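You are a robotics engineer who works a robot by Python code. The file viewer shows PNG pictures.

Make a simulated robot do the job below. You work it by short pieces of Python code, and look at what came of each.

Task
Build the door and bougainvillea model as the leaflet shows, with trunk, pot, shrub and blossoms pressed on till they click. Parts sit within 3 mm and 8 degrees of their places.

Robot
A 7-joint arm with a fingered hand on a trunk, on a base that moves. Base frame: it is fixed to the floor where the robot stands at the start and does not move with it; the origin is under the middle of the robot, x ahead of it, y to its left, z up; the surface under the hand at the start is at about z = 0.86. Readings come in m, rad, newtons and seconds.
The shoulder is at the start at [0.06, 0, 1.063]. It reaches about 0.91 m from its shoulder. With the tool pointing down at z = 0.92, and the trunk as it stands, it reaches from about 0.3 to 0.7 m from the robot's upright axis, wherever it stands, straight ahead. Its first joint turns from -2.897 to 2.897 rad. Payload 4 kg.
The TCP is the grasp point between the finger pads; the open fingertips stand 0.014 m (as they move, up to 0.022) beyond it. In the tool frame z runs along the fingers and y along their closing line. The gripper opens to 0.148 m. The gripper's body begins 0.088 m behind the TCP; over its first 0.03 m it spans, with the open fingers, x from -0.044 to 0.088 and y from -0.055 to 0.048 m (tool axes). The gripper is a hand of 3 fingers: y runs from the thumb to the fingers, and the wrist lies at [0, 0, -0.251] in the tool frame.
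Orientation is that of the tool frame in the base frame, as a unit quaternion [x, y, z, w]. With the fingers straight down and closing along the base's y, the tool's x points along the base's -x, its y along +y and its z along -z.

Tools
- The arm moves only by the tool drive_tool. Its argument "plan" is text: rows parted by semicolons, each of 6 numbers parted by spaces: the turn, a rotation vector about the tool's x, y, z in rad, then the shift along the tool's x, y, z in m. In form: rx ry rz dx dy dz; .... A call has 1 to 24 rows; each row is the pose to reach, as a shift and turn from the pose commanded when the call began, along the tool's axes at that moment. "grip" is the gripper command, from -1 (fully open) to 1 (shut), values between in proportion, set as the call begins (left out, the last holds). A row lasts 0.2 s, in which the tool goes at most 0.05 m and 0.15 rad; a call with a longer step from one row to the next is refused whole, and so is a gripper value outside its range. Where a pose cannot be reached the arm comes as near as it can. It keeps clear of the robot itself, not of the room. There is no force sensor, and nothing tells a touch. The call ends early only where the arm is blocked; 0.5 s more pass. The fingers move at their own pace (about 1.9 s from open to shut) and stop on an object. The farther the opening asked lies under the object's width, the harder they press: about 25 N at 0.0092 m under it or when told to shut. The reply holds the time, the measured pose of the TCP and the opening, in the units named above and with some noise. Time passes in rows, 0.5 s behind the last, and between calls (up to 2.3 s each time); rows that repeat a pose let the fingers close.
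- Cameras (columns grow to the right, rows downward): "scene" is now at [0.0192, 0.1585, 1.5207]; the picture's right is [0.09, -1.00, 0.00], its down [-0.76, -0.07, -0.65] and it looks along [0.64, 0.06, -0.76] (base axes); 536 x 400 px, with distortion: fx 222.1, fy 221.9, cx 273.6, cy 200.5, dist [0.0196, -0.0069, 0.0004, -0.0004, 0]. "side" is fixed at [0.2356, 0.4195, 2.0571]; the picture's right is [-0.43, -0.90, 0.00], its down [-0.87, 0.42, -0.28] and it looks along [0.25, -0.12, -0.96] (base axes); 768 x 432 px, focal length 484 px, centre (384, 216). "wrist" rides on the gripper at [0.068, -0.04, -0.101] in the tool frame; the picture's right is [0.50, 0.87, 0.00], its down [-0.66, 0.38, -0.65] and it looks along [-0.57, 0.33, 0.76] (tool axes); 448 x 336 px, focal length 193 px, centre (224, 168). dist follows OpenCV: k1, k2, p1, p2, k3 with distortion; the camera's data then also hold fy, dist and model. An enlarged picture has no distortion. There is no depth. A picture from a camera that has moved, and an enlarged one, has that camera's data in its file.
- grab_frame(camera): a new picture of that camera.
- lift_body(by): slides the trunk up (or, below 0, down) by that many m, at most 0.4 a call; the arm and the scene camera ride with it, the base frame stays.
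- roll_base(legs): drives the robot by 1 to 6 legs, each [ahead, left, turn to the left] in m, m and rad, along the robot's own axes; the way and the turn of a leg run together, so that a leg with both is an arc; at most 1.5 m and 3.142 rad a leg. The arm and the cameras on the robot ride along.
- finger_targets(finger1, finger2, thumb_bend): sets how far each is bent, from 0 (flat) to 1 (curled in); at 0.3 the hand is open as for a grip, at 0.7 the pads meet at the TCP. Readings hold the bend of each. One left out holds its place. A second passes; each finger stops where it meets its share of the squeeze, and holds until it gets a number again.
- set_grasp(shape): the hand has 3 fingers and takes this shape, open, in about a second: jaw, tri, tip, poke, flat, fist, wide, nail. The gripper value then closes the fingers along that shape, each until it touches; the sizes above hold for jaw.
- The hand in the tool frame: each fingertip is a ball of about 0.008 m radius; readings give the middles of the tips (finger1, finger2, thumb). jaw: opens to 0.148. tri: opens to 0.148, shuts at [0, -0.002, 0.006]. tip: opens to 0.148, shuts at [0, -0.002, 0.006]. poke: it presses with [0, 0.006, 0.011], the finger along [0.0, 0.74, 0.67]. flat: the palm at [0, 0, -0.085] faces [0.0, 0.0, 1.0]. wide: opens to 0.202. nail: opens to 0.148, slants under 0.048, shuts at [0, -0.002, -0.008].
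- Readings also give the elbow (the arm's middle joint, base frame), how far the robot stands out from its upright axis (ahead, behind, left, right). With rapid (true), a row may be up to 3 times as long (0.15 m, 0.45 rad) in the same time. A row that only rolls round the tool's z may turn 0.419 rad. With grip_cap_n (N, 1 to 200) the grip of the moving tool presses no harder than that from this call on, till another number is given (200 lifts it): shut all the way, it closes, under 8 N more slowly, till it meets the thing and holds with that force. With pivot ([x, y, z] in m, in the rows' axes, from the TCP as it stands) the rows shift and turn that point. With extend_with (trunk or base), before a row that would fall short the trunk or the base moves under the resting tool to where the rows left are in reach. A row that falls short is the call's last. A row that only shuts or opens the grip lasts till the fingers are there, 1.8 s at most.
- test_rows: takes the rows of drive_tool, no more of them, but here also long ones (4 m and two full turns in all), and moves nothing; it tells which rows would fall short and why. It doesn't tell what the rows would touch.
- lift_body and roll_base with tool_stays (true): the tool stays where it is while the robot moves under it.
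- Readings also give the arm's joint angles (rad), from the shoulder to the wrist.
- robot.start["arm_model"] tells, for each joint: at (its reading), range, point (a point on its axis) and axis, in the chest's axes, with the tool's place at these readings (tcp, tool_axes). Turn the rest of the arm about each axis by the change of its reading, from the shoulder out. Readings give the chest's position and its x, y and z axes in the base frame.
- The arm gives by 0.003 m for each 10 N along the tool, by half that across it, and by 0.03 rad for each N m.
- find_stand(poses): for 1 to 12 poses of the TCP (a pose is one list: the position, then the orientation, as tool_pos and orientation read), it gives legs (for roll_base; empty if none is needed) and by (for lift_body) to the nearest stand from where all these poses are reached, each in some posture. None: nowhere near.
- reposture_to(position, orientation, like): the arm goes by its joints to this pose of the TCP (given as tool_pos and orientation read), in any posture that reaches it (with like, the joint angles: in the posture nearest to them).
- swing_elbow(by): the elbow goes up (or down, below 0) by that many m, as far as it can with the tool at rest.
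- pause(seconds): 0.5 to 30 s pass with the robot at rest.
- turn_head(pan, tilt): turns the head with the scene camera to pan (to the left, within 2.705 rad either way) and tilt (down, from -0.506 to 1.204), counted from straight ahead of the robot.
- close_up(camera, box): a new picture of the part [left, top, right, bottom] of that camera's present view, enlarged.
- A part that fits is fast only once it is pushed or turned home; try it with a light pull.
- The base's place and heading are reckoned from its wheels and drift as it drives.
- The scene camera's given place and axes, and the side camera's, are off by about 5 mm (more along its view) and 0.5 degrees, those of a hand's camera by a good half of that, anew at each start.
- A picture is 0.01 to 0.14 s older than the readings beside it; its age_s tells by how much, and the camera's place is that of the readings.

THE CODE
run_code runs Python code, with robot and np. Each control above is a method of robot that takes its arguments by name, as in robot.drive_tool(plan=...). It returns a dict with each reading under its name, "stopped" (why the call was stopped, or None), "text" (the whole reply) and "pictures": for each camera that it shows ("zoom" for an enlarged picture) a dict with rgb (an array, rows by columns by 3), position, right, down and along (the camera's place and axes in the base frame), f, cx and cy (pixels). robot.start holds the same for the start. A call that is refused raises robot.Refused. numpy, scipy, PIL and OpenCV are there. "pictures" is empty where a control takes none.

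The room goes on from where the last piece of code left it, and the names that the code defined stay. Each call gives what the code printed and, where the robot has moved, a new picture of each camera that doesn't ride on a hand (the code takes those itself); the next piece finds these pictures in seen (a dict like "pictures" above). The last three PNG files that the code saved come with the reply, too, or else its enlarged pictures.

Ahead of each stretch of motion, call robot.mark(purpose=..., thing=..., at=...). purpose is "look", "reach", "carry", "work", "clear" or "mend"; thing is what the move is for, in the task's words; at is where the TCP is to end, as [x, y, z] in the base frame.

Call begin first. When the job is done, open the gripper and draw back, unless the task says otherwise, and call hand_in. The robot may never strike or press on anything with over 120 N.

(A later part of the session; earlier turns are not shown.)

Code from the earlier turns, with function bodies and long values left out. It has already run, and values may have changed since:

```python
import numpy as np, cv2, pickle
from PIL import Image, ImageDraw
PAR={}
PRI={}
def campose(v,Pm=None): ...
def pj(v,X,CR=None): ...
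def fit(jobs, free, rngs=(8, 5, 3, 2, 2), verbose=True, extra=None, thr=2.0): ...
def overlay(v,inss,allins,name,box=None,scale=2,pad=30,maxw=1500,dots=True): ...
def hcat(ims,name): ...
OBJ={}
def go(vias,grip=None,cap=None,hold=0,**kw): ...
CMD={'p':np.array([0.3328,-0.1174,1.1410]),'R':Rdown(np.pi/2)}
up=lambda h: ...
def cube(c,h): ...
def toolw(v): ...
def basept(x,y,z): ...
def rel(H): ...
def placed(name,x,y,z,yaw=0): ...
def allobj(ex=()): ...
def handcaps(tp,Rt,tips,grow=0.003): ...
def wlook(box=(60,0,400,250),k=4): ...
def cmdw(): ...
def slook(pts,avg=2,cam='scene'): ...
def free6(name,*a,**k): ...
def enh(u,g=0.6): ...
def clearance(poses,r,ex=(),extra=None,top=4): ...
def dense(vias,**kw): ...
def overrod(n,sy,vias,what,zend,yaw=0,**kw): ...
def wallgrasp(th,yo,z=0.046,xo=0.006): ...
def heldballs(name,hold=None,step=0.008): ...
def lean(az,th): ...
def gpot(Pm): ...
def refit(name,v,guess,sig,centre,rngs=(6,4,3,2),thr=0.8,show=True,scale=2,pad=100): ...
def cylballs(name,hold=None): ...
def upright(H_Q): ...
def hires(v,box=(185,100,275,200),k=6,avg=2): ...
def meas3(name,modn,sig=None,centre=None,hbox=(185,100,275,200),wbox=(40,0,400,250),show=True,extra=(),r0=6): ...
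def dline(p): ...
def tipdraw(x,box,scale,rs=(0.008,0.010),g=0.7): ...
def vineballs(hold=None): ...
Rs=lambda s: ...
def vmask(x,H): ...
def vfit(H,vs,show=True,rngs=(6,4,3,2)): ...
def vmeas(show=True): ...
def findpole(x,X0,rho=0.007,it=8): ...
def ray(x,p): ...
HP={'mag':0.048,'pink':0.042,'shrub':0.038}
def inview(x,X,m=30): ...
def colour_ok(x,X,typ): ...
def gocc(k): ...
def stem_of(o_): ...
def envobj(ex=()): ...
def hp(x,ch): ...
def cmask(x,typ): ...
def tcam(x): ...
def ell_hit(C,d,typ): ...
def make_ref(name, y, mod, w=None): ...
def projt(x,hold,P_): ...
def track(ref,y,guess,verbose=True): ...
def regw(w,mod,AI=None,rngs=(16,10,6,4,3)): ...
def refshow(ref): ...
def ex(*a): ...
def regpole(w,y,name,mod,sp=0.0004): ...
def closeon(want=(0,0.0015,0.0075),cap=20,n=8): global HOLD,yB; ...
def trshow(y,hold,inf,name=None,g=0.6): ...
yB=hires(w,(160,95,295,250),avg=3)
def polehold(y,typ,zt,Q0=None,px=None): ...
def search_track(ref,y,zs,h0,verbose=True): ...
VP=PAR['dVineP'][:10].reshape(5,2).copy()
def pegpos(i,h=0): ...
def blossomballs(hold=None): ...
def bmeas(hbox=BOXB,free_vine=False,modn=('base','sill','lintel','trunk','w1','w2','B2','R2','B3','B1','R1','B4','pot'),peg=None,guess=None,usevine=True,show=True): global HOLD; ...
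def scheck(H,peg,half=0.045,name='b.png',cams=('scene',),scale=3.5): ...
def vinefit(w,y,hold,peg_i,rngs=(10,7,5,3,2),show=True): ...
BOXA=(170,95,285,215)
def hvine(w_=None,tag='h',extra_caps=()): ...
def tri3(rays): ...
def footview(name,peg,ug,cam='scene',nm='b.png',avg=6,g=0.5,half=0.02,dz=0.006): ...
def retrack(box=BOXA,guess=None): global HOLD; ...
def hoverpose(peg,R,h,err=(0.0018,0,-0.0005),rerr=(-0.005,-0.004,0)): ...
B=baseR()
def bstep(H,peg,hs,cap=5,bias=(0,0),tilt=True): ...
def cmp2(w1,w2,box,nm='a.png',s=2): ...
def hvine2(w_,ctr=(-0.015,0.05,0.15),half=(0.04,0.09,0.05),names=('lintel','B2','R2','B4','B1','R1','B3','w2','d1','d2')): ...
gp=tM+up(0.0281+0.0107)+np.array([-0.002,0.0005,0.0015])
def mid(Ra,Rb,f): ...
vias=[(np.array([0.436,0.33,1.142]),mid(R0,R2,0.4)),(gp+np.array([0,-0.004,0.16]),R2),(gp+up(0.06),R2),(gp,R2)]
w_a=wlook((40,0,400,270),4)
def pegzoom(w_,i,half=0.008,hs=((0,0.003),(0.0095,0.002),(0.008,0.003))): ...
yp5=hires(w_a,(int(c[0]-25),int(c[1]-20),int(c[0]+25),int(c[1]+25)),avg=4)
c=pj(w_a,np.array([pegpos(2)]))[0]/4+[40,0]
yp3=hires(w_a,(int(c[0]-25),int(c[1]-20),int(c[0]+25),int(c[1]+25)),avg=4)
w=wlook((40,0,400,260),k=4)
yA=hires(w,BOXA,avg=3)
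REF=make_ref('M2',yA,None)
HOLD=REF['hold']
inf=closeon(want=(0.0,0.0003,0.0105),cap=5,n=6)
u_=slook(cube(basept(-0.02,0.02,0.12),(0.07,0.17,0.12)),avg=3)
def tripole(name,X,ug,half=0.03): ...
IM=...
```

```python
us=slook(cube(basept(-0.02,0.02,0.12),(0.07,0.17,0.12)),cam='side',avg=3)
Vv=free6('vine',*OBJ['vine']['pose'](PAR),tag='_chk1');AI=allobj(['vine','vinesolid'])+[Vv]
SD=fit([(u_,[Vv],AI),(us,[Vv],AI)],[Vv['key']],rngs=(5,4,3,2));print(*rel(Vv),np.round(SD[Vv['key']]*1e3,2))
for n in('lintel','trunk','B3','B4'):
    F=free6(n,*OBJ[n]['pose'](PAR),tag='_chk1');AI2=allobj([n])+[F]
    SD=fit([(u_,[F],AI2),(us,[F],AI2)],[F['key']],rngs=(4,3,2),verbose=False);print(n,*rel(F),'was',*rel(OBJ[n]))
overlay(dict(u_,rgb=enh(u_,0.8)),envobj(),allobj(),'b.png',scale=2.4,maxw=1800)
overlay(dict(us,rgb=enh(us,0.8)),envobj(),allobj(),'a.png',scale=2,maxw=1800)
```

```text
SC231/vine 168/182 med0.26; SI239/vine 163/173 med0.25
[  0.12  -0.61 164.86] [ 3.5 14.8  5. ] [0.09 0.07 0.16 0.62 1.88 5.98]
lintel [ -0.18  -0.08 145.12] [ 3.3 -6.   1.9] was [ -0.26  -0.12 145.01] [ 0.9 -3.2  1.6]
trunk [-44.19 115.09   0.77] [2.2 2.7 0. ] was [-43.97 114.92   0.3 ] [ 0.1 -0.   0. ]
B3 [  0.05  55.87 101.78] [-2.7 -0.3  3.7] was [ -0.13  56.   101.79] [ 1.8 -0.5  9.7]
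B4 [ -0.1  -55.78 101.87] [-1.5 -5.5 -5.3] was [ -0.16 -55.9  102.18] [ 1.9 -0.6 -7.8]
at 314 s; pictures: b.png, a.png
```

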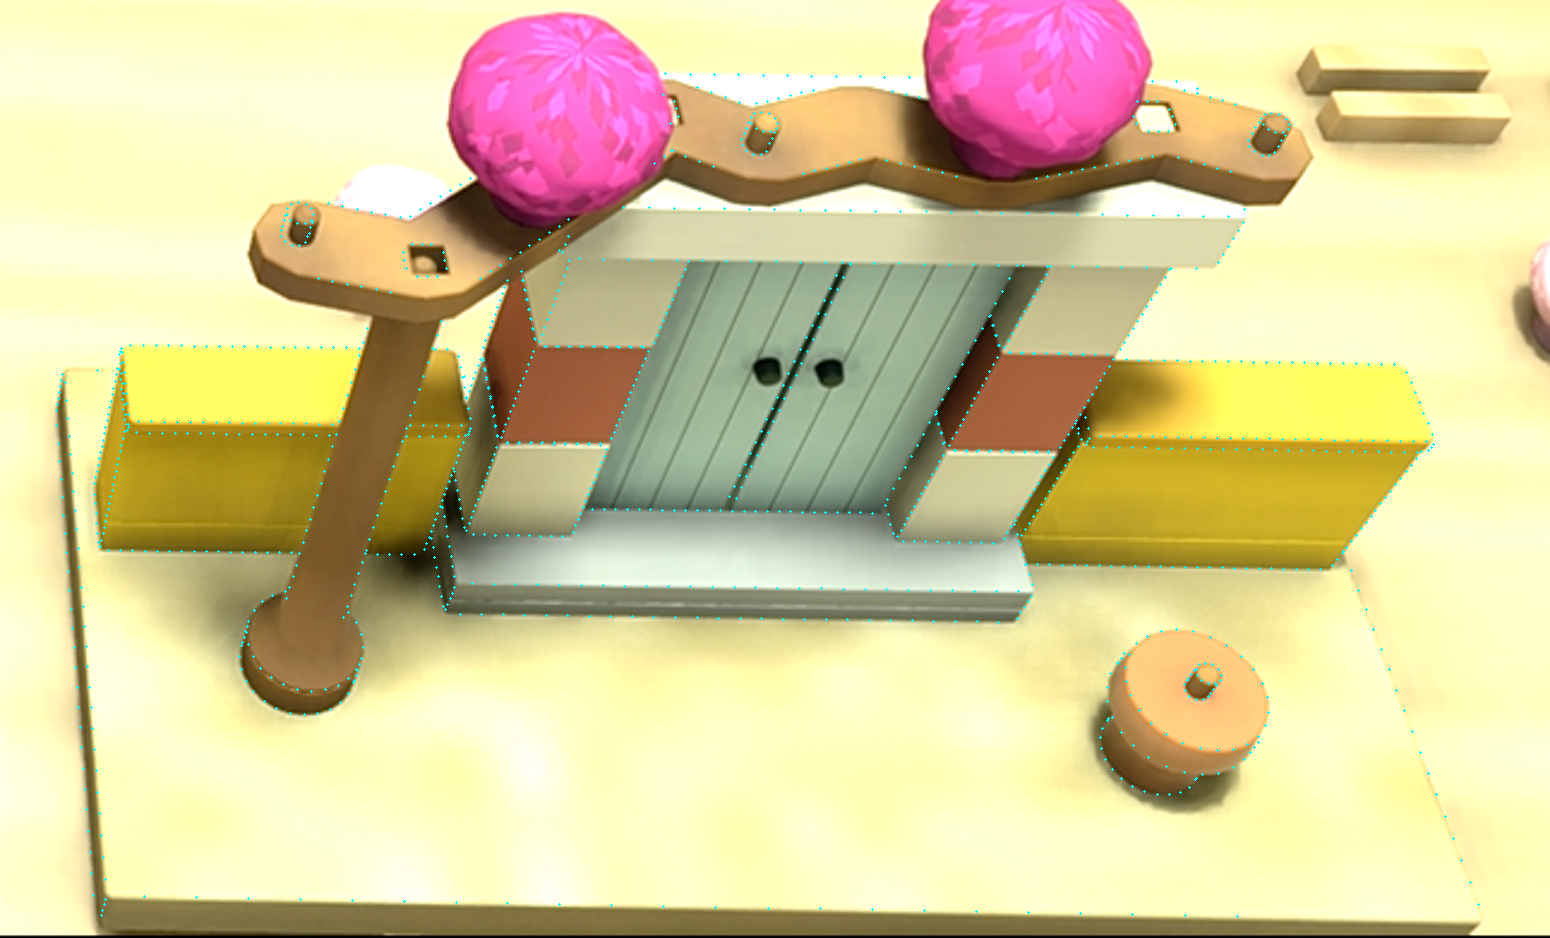

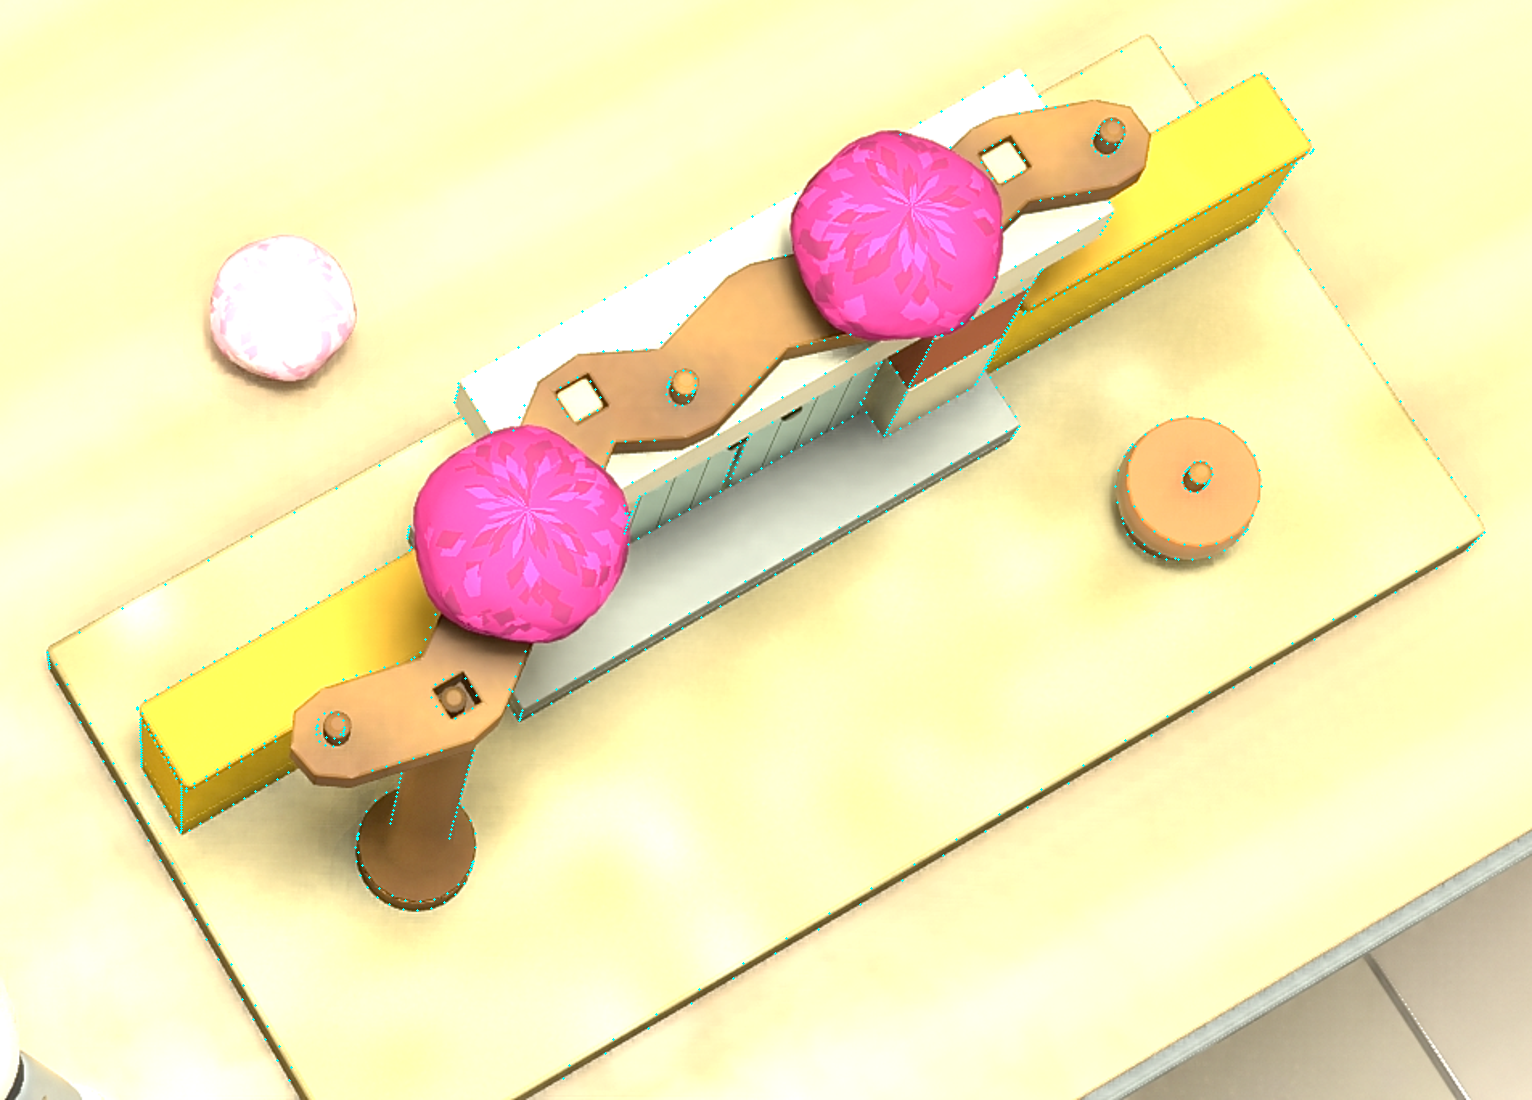

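```python
Vv=free6('vine',*OBJ['vine']['pose'](PAR),tag='_chk2');AI=allobj(['vine','vinesolid'])+[Vv];PRI[Vv['key']][1][:]=[0.002,0.002,0.001,0.01,0.005,0.002]
SD=fit([(u_,[Vv],AI),(us,[Vv],AI)],[Vv['key']],rngs=(5,4,3,2));print(*rel(Vv),np.round(SD[Vv['key']]*1e3,2))
tv,Qv=Vv['pose'](PAR)
for i in range(5): print(i,np.round(B.T@(tv+Qv@np.r_[VP[i],0.0099]-pegpos(i))*1e3,2))
print(OBJ['vine']['key'],PAR[OBJ['vine']['key']],OBJ['vinesolid'].get('key'),PAR[Vv['key']])
ims=[]
for cam in('scene','side'):
    q=slook(cube(pegpos(4)+up(0.005),0.02),cam=cam,avg=8)
    if cam=='scene': PAR[q['own']][:]=PAR[u_['own']]
    ims.append(pegzoom(q,4,hs=((0,0.003),(0.0095,0.0016),(0.008,0.003))))
hcat(ims,'a.png')
```

```text
SC231/vine 168/182 med0.30; SI239/vine 165/173 med0.28
[  0.28  -0.6  165.02] [4.7 0.5 4.6] [0.07 0.07 0.15 0.6  1.38 1.9 ]
0 [ 0.44 -0.78 -0.34]
1 [ 0.16 -0.79 -0.05]
2 [-0.08 -0.79  0.19]
3 [-0.33 -0.87  0.45]
4 [-0.57 -0.92  0.7 ]
m_vine [0.0002 0.0001 0.165  0.     0.     0.    ] m_vine [0.4745 0.1531 1.053  0.0788 0.0046 0.0009]
px/mm 43.75
px/mm 43.75
at 314 s; pictures: a.png
```

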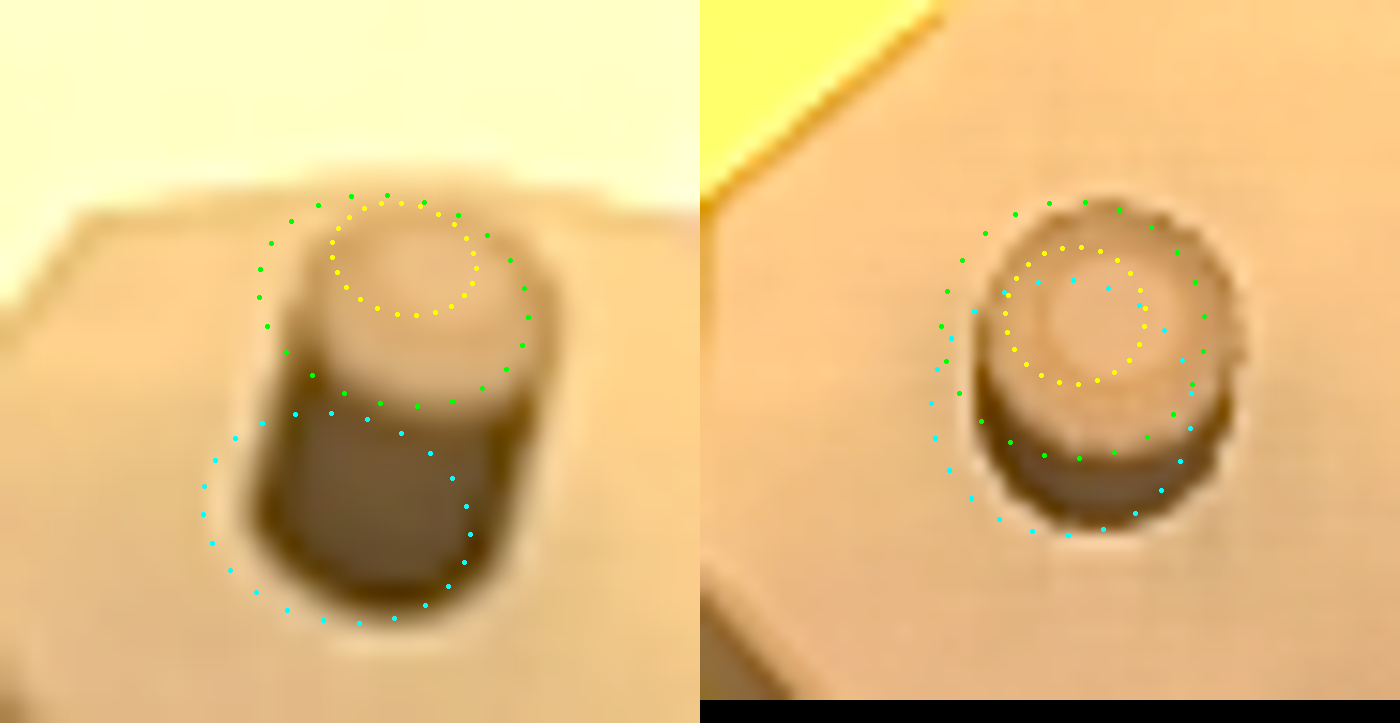

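```python
PAR['m_vine'][:]=[0.0003,-0.0006,0.165,0.0035,0.002,0.0];PRI['m_vine'][0][:]=PAR['m_vine']
placed('M1',VP[3][0]-0.0001,VP[3][1]-0.001,0.1751);placed('M3',VP[1][0]+0.0003,VP[1][1]-0.0002,0.175)
ch,Rh=hoverpose(pegpos(4),CMD['R'],0.016,err=(0.002,0.001,-0.0012),rerr=(-0.006,-0.005,0))
c=CMD['p'].copy();R=CMD['R'].copy()
vias=[(c+np.array([0,0,0.012]),R),(c+np.array([0,-0.012,0.13]),R),(ch+np.array([0,0.06,0.014]),Rh),(ch+np.array([0.0,0.006,0.012]),Rh),(ch,Rh)]
clearance(dense(vias),0.0285,ex=('vinesolid','M2'),extra=blossomballs());print(ch)
clearance([(ch-up(0.016),Rh)],0.0285,ex=('vinesolid','M2','vine'),extra=blossomballs())
clearance([(ch-up(0.016),Rh)],0.040,ex=('vinesolid','M2','vine'))
robot.mark(purpose="carry",thing="magenta blossom",at=[float(v) for v in ch-up(0.016)])
r=go(vias,grip=1,cap=5)
H,w,y,Vv=bmeas(hbox=BOXA,peg=pegpos(4))
scheck(H,pegpos(4))
```

```text
clearance mm: [(6.1, 'M1', 37), (9.4, 'vine', 37), (27.7, 'trunk', 37), (64.7, 'lintel', 37)]
[0.4237 0.2899 1.1185]
clearance mm: [(3.0, 'M1', 0), (15.2, 'trunk', 0), (55.5, 'lintel', 0), (69.6, 'base', 0)]
clearance mm: [(10.5, 'M1', 0), (32.3, 'trunk', 0), (58.6, 'lintel', 0), (66.1, 'base', 0)]
t 316.0 pos [0.4239 0.2913 1.116 ] err mm [ 0.2  1.4 -2.5] mrad [-4.2 -6.3  0.4] w 0.0415 r [28.2 28.4 28.5] tz [6.  6.1 5.9] stop None
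track 182 / 236 med 0.28 foot [ 0.11 -0.64 38.19] centre [ 0.41 -0.74 10.08] axis [ 0.011 -0.004 -1.   ]
own [ 0.08 -1.67 -0.77  0.2   0.45  2.01] sd [0.09 0.19 0.16] tool-cmd [-0.09  0.   -3.15]
foot - peg [-2.29 -0.92 13.96] axis [ 13.3   4.1 999.9] tips low [34.5 34.6 34.8]
at 316 s; pictures: scene, side, a.png, b.png
```

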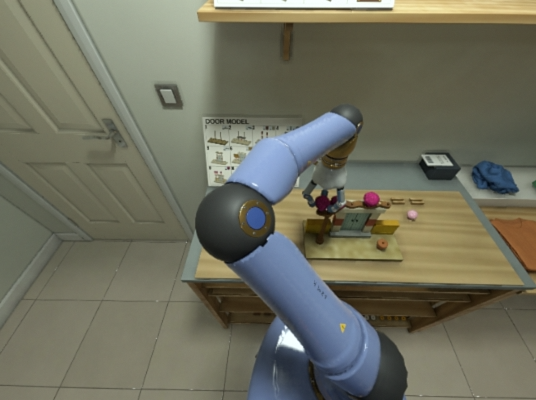

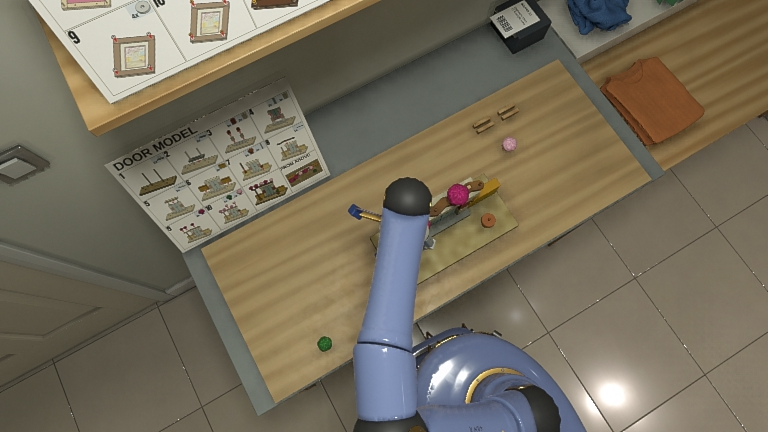

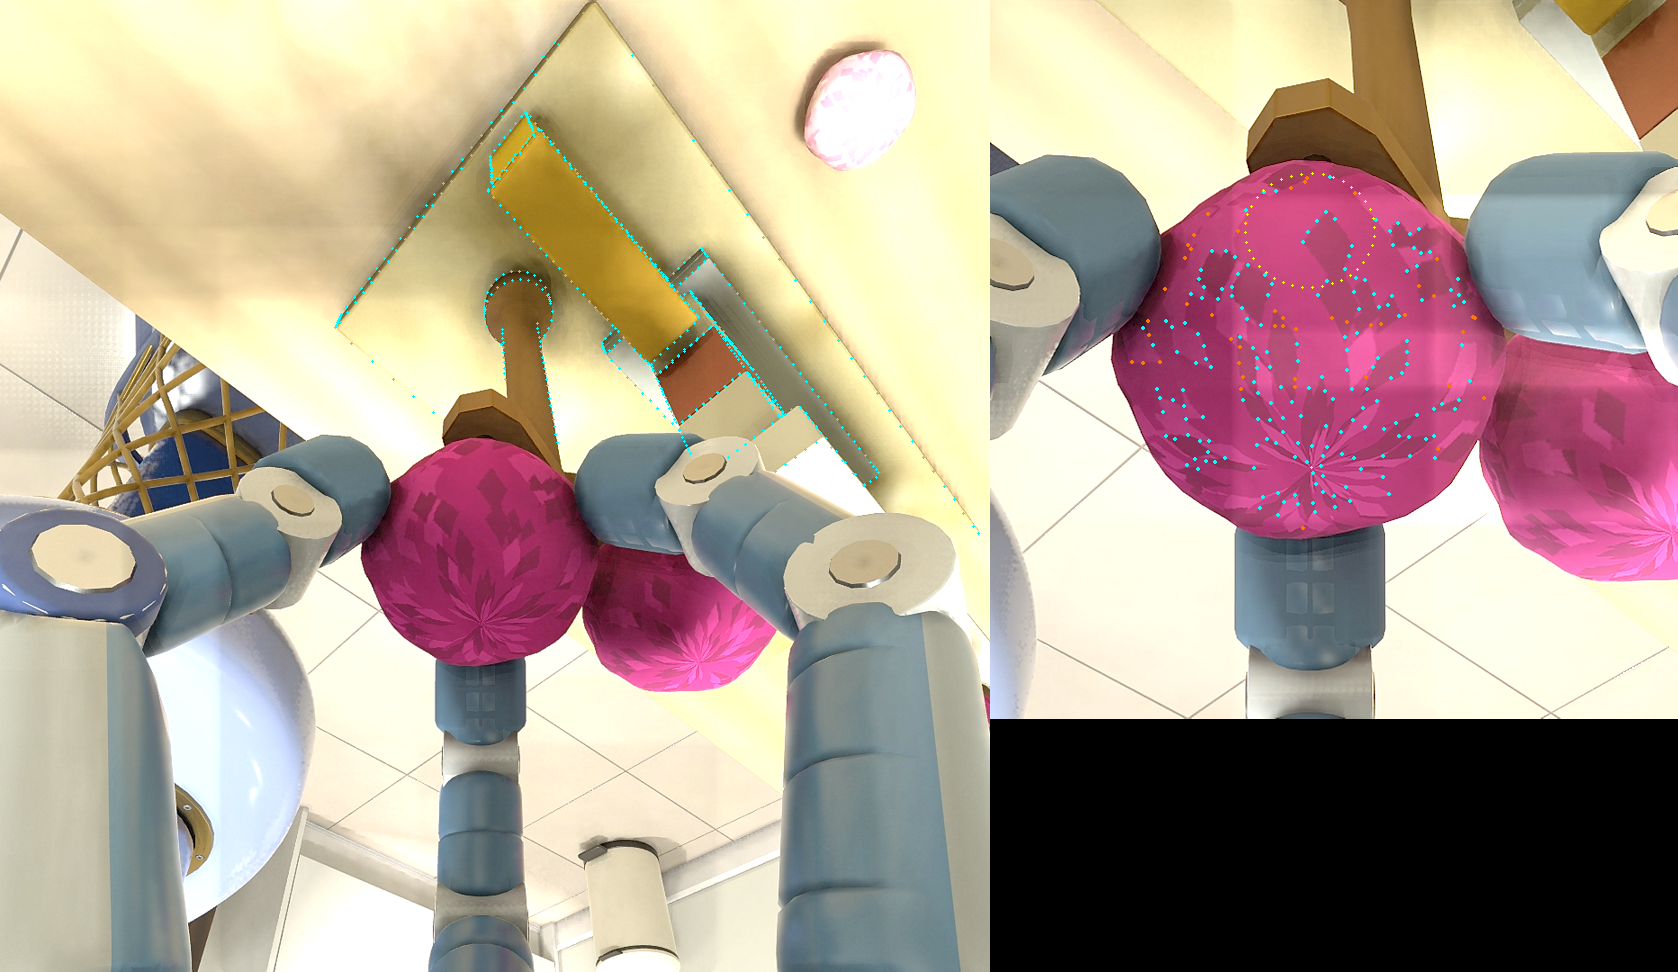

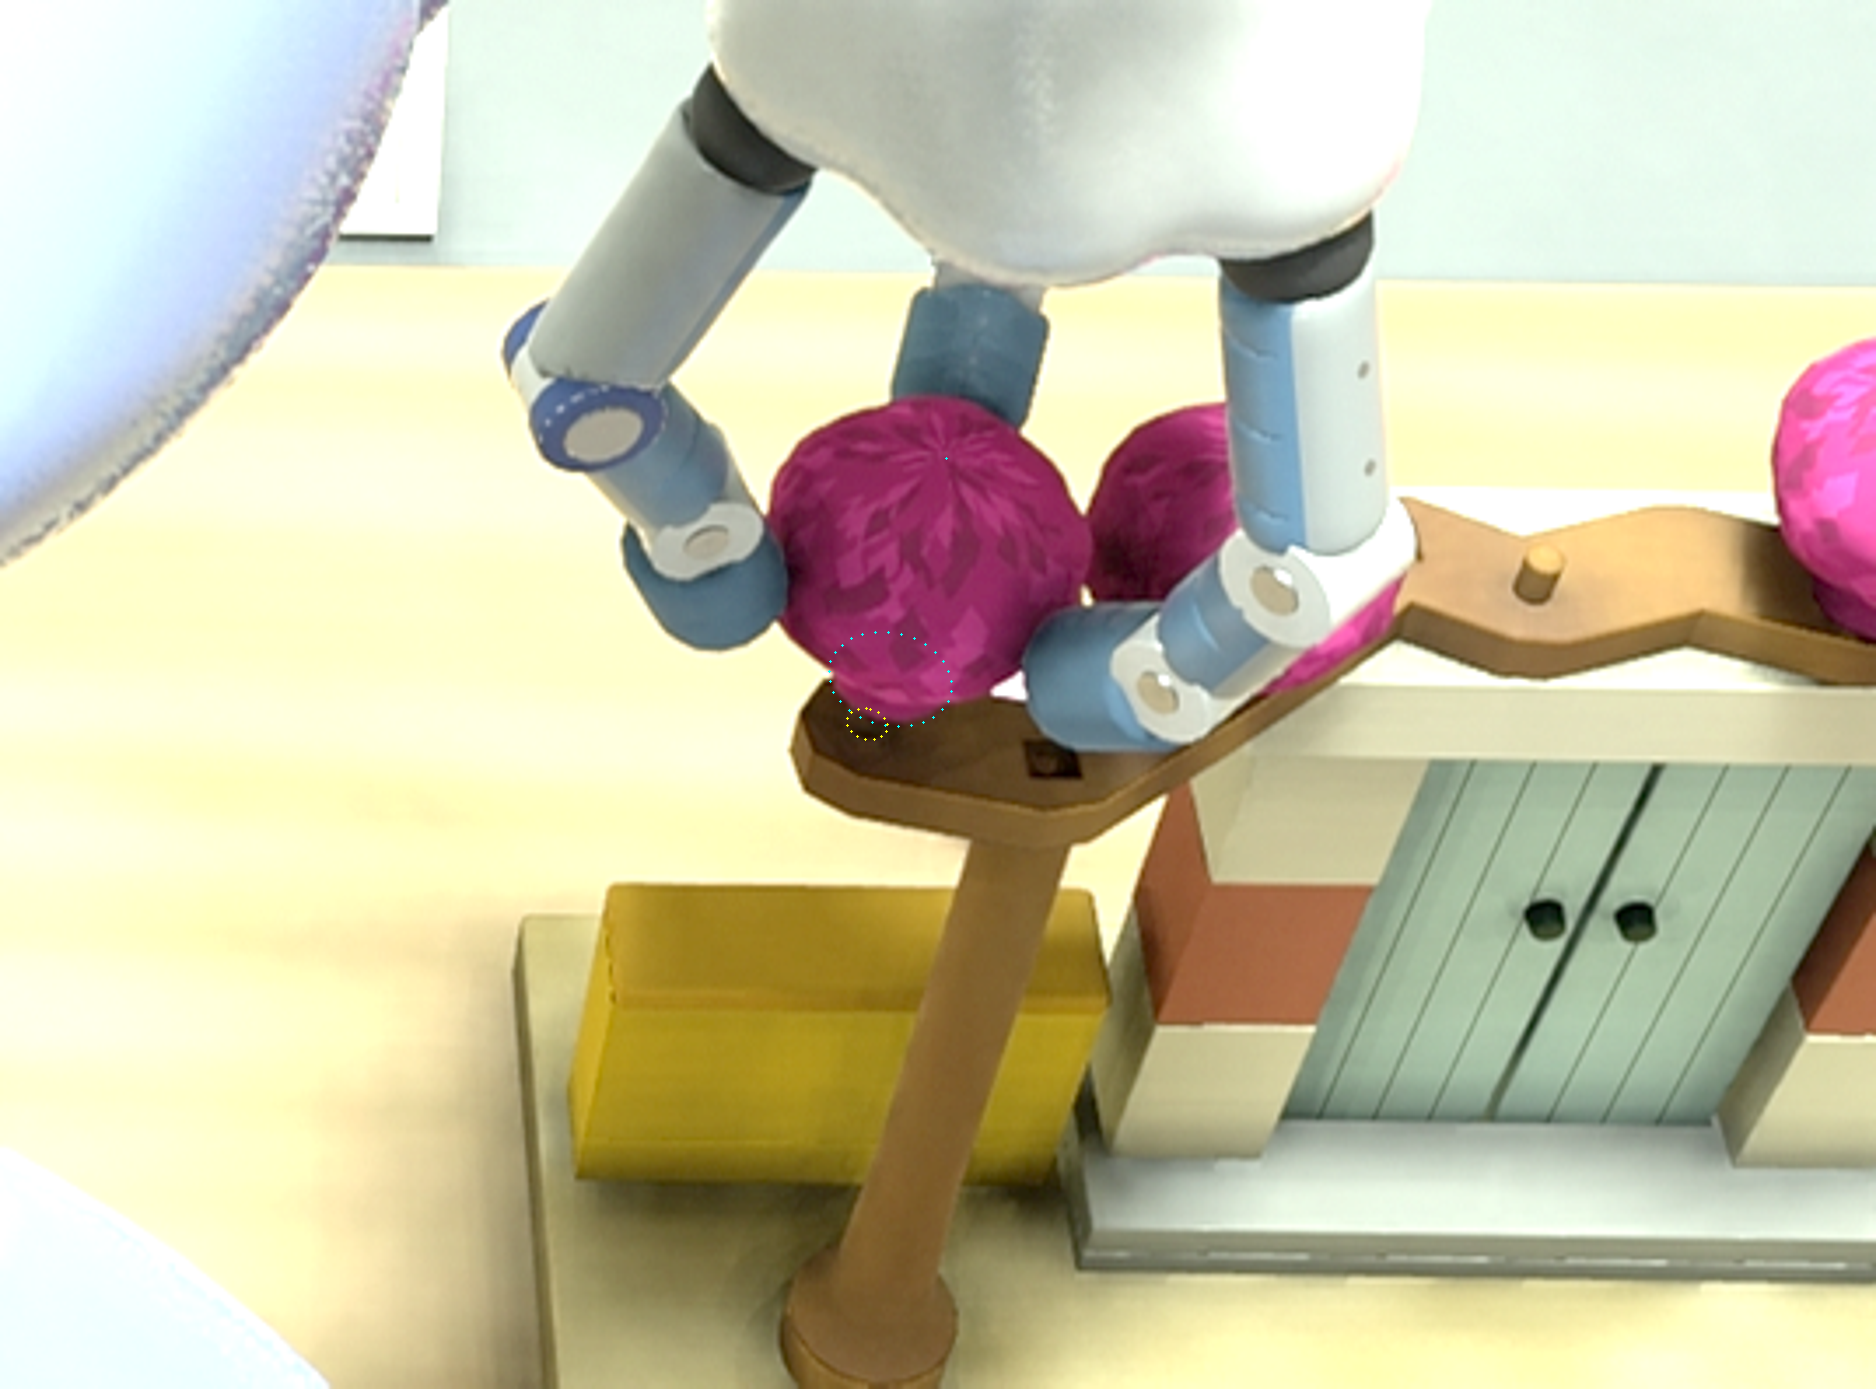

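```python
def headfit(w_=None):
    ug=slook(cube(basept(-0.02,0,0.1),(0.07,0.17,0.09)),avg=2)
    if w_ is not None:
        a,b=toolw(w_);ug['caps']=handcaps(a,b,w_['tips'],0.004)[0]
    fit([(ug,envobj(['vine']),allobj())],[ug['own']],rngs=(4,3,2),verbose=False);return ug
def hpole(H,y,peg,ug):
    t,Q=H['pose'](PAR);X=t+Q@up(HP[H['type']])
    q=slook(cube(X-up(0.015),0.03),avg=6);PAR[q['own']][:]=PAR[ug['own']]
    p,sc,s=findpole(q,X);r1=ray(q,p);p2,sc2,s2=findpole(y,X);r2=ray(y,p2);P=tri3([r1,r2])
    e=[np.linalg.norm((P-C)-((P-C)@d)*d)*1e3 for C,d in(r1,r2)]
    print('scores',round(sc,2),round(sc2,2),'miss',np.round(e,2),'pole tri - tracked',np.round(B.T@(P-X)*1e3,2),'foot - peg',np.round(B.T@(t+P-X-peg)*1e3,2));return P-X
ug=headfit(w);dP=hpole(H,y,pegpos(4),ug)
t,Q=H['pose'](PAR);v=footview('M2',t,ug)
```

```text
scores 0.27 0.13 miss [0.19 0.19] pole tri - tracked [0.11 0.36 0.37] foot - peg [-2.17 -0.56 14.34]
at 316 s; pictures: b.png
```

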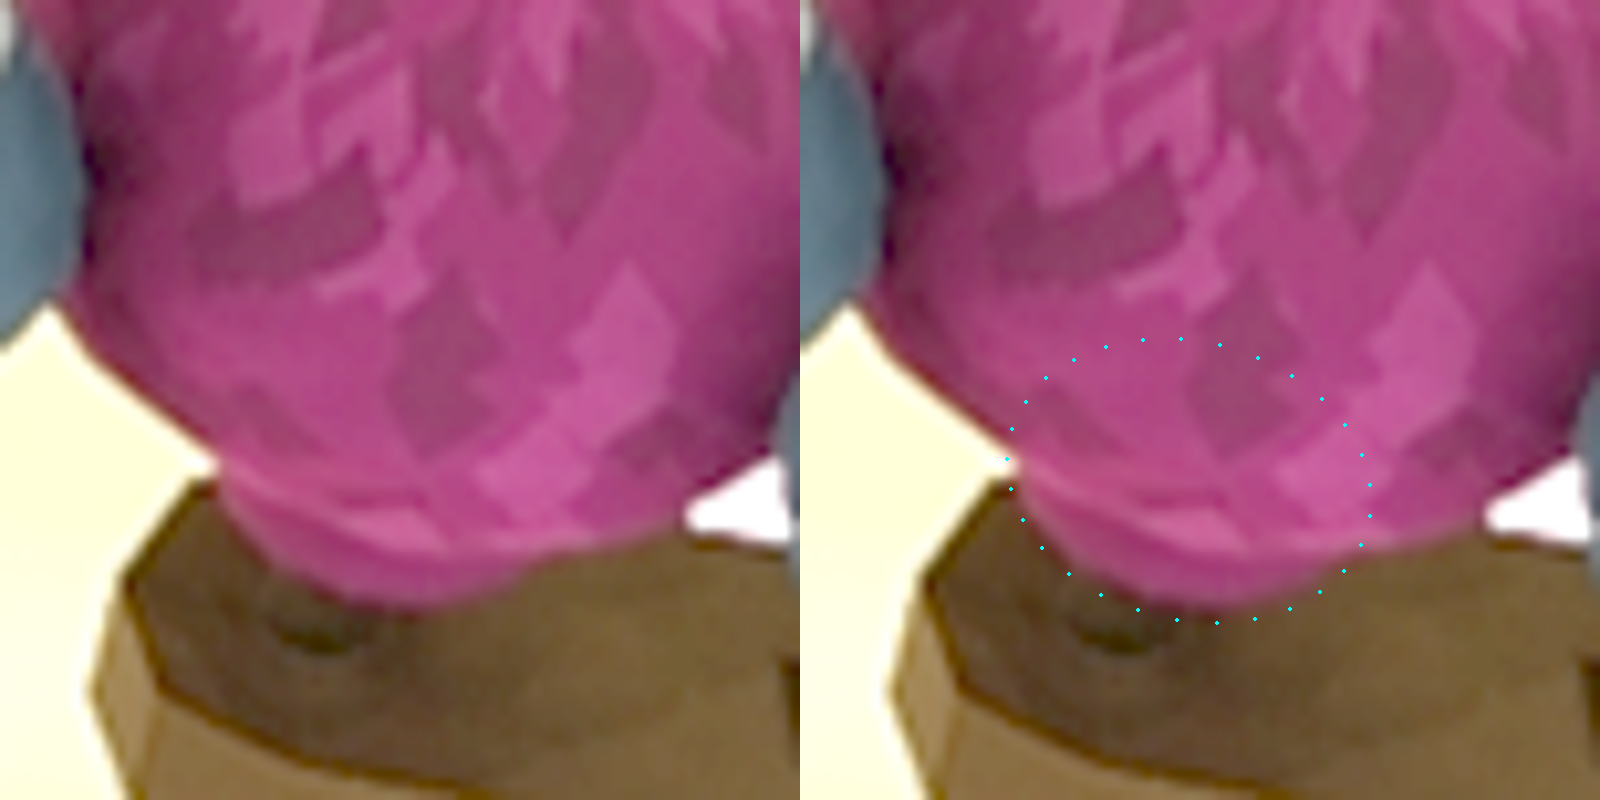

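```python
r=bstep(H,pegpos(4),[0.0125,0.011,0.0095],bias=(-0.0002,-0.0002))
H,w,y,Vv=bmeas(hbox=BOXA,peg=pegpos(4),show=False)
ug=headfit(w);dP=hpole(H,y,pegpos(4),ug)
t,Q=H['pose'](PAR);v=footview('M2',t,ug)
```

```text
t 317.1 pos [0.4259 0.2931 1.1116] err mm [ 0.7  2.5 -2.4] mrad [-4.1 -0.7  2.3] w 0.0415 r [28.2 28.4 28.5] tz [6.  6.1 5.9] stop None
track 183 / 236 med 0.28 foot [ 0.1  -0.64 38.21] centre [ 0.41 -0.74 10.09] axis [ 0.011 -0.004 -1.   ]
own [-0.46 -2.89 -1.19 -0.56  0.65 -0.09] sd [0.09 0.2  0.17] tool-cmd [ 0.38 -0.09 -3.13]
foot - peg [ 0.04 -0.24  9.51] axis [   5.    -2.7 1000. ] tips low [30.3 29.8 30.5]
scores 0.28 0.13 miss [0.12 0.12] pole tri - tracked [-0.15 -0.05 -0.09] foot - peg [-0.11 -0.29  9.42]
at 317 s; pictures: scene, side, b.png
```

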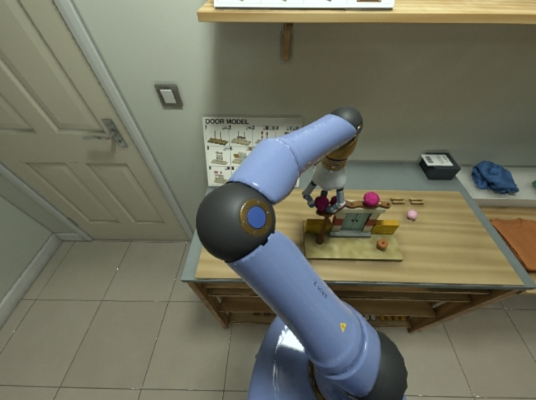

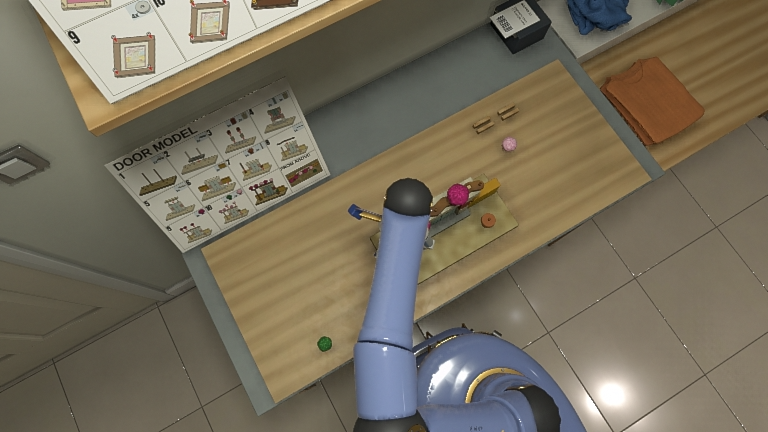

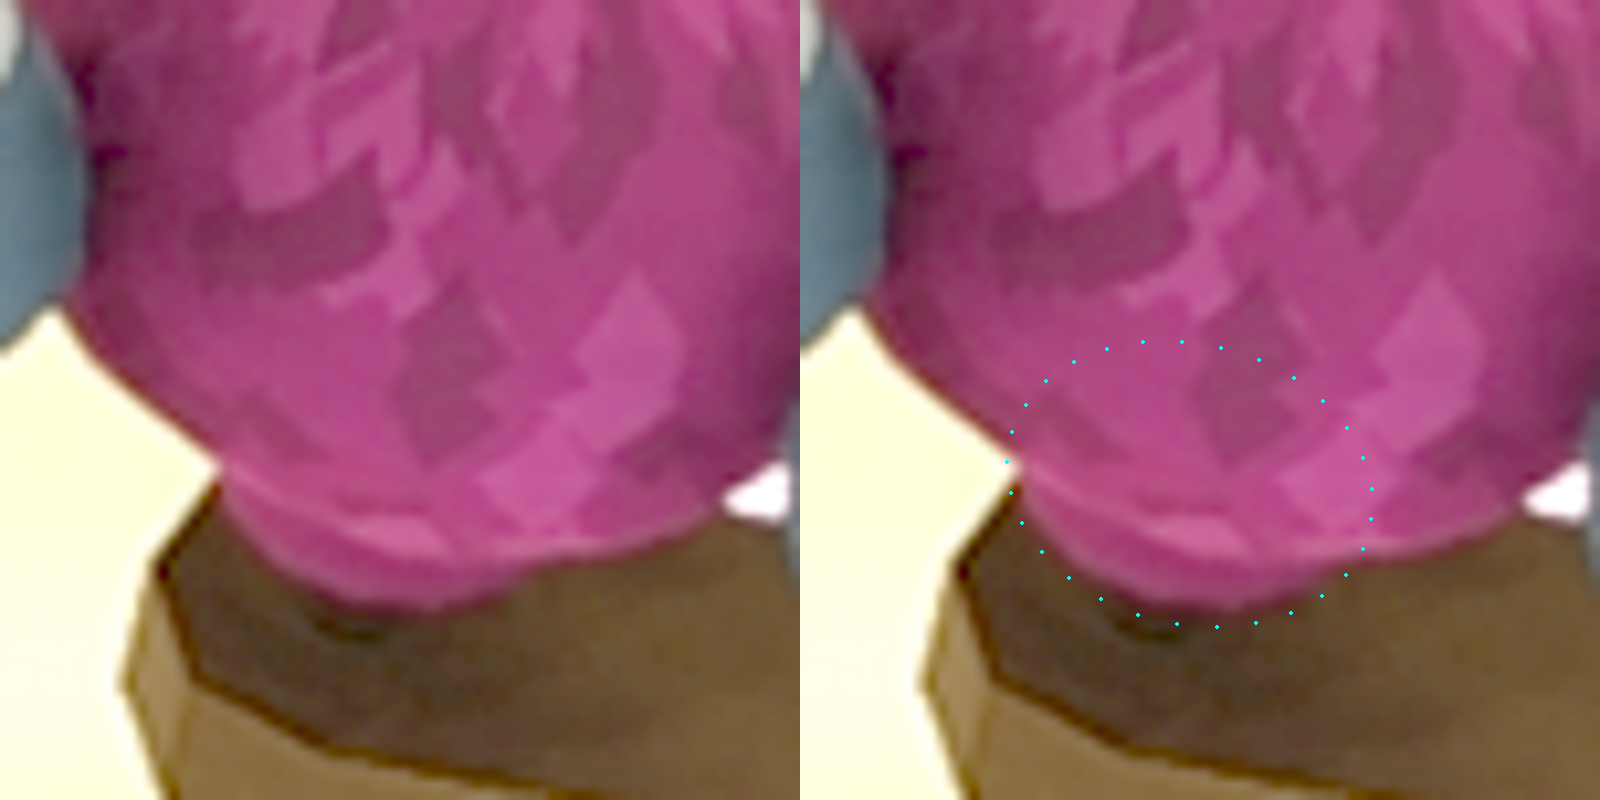

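```python
RE={}
def rend(ug,ref=False,i=0,nm=None):
    q=slook(cube(basept(-0.01,-0.05,0.17),(0.035,0.055,0.035)),avg=4);PAR[q['own']][:]=PAR[ug['own']]
    g=cv2.GaussianBlur(q['rgb'].astype(np.float32).mean(2),(0,0),0.8)
    def loc(P,s):
        c=np.round(pj(q,np.array([P]))[0]).astype(int);return c
    pts={'peg':(pegpos(0,0.002),22),'lintel':(basept(-0.022,-0.062,0.15),16)}
    if ref: RE.clear();RE.update({k:(g[c[1]-s:c[1]+s,c[0]-s:c[0]+s].copy(),c,pj(q,np.array([P]))[0]) for k,(P,s) in pts.items() for c in[loc(P,s)]})
    out={}
    for k,(P,s) in pts.items():
        T,c0_,p0=RE[k];cc=cv2.matchTemplate(g,T,cv2.TM_CCOEFF_NORMED);j,i_=np.unravel_index(cc.argmax(),cc.shape)
        dj=0.5*(cc[j-1,i_]-cc[j+1,i_])/(cc[j-1,i_]-2*cc[j,i_]+cc[j+1,i_]);di=0.5*(cc[j,i_-1]-cc[j,i_+1])/(cc[j,i_-1]-2*cc[j,i_]+cc[j,i_+1])
        out[k]=np.array([i_+di+s,j+dj+s])-c0_-(pj(q,np.array([P]))[0]-p0)
    J=(pj(q,np.array([pts['peg'][0]+up(0.001)]))[0]-pj(q,np.array([pts['peg'][0]]))[0]);d=out['peg']-out['lintel']
    print('far end lift mm',round(float(d@J/(J@J)),2),'px',np.round(d,2))
    if nm: Image.fromarray(enh(q,0.7)).resize((q['rgb'].shape[1]*3,q['rgb'].shape[0]*3),Image.BICUBIC).save(nm)
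    return q
rend(ug,ref=True)
r=bstep(H,pegpos(4),[0.0075,0.005,0.003,0.0012],bias=(0,0))
H,w,y,Vv=bmeas(hbox=BOXA,peg=pegpos(4),show=False)
ug=headfit(w);dP=hpole(H,y,pegpos(4),ug);q=rend(ug,nm='a.png')
v=footview('M2',pegpos(4),ug)
```

```text
far end lift mm 0.0 px [-0.01 -0.01]
t 318.2 pos [0.4262 0.2928 1.1043] err mm [ 1.3  1.9 -1.4] mrad [-0.5 -3.4  0.3] w 0.0415 r [28.2 28.4 28.5] tz [6.  6.1 5.9] stop None
track 187 / 236 med 0.26 foot [ 0.07 -0.74 38.26] centre [ 0.42 -0.76 10.15] axis [ 0.012 -0.001 -1.   ]
own [-0.9  -1.3  -1.69  0.94 -0.25  0.86] sd [0.1  0.2  0.17] tool-cmd [ 1.01 -0.3  -2.64]
foot - peg [ 0.67 -0.07  1.64] axis [  -1.4   -4.8 1000. ] tips low [22.7 21.9 22.6]
scores 0.29 0.12 miss [0.03 0.03] pole tri - tracked [-0.24 -0.19 -0.43] foot - peg [ 0.44 -0.26  1.21]
far end lift mm 0.05 px [0.22 0.06]
at 318 s; pictures: scene, side, a.png, b.png
```

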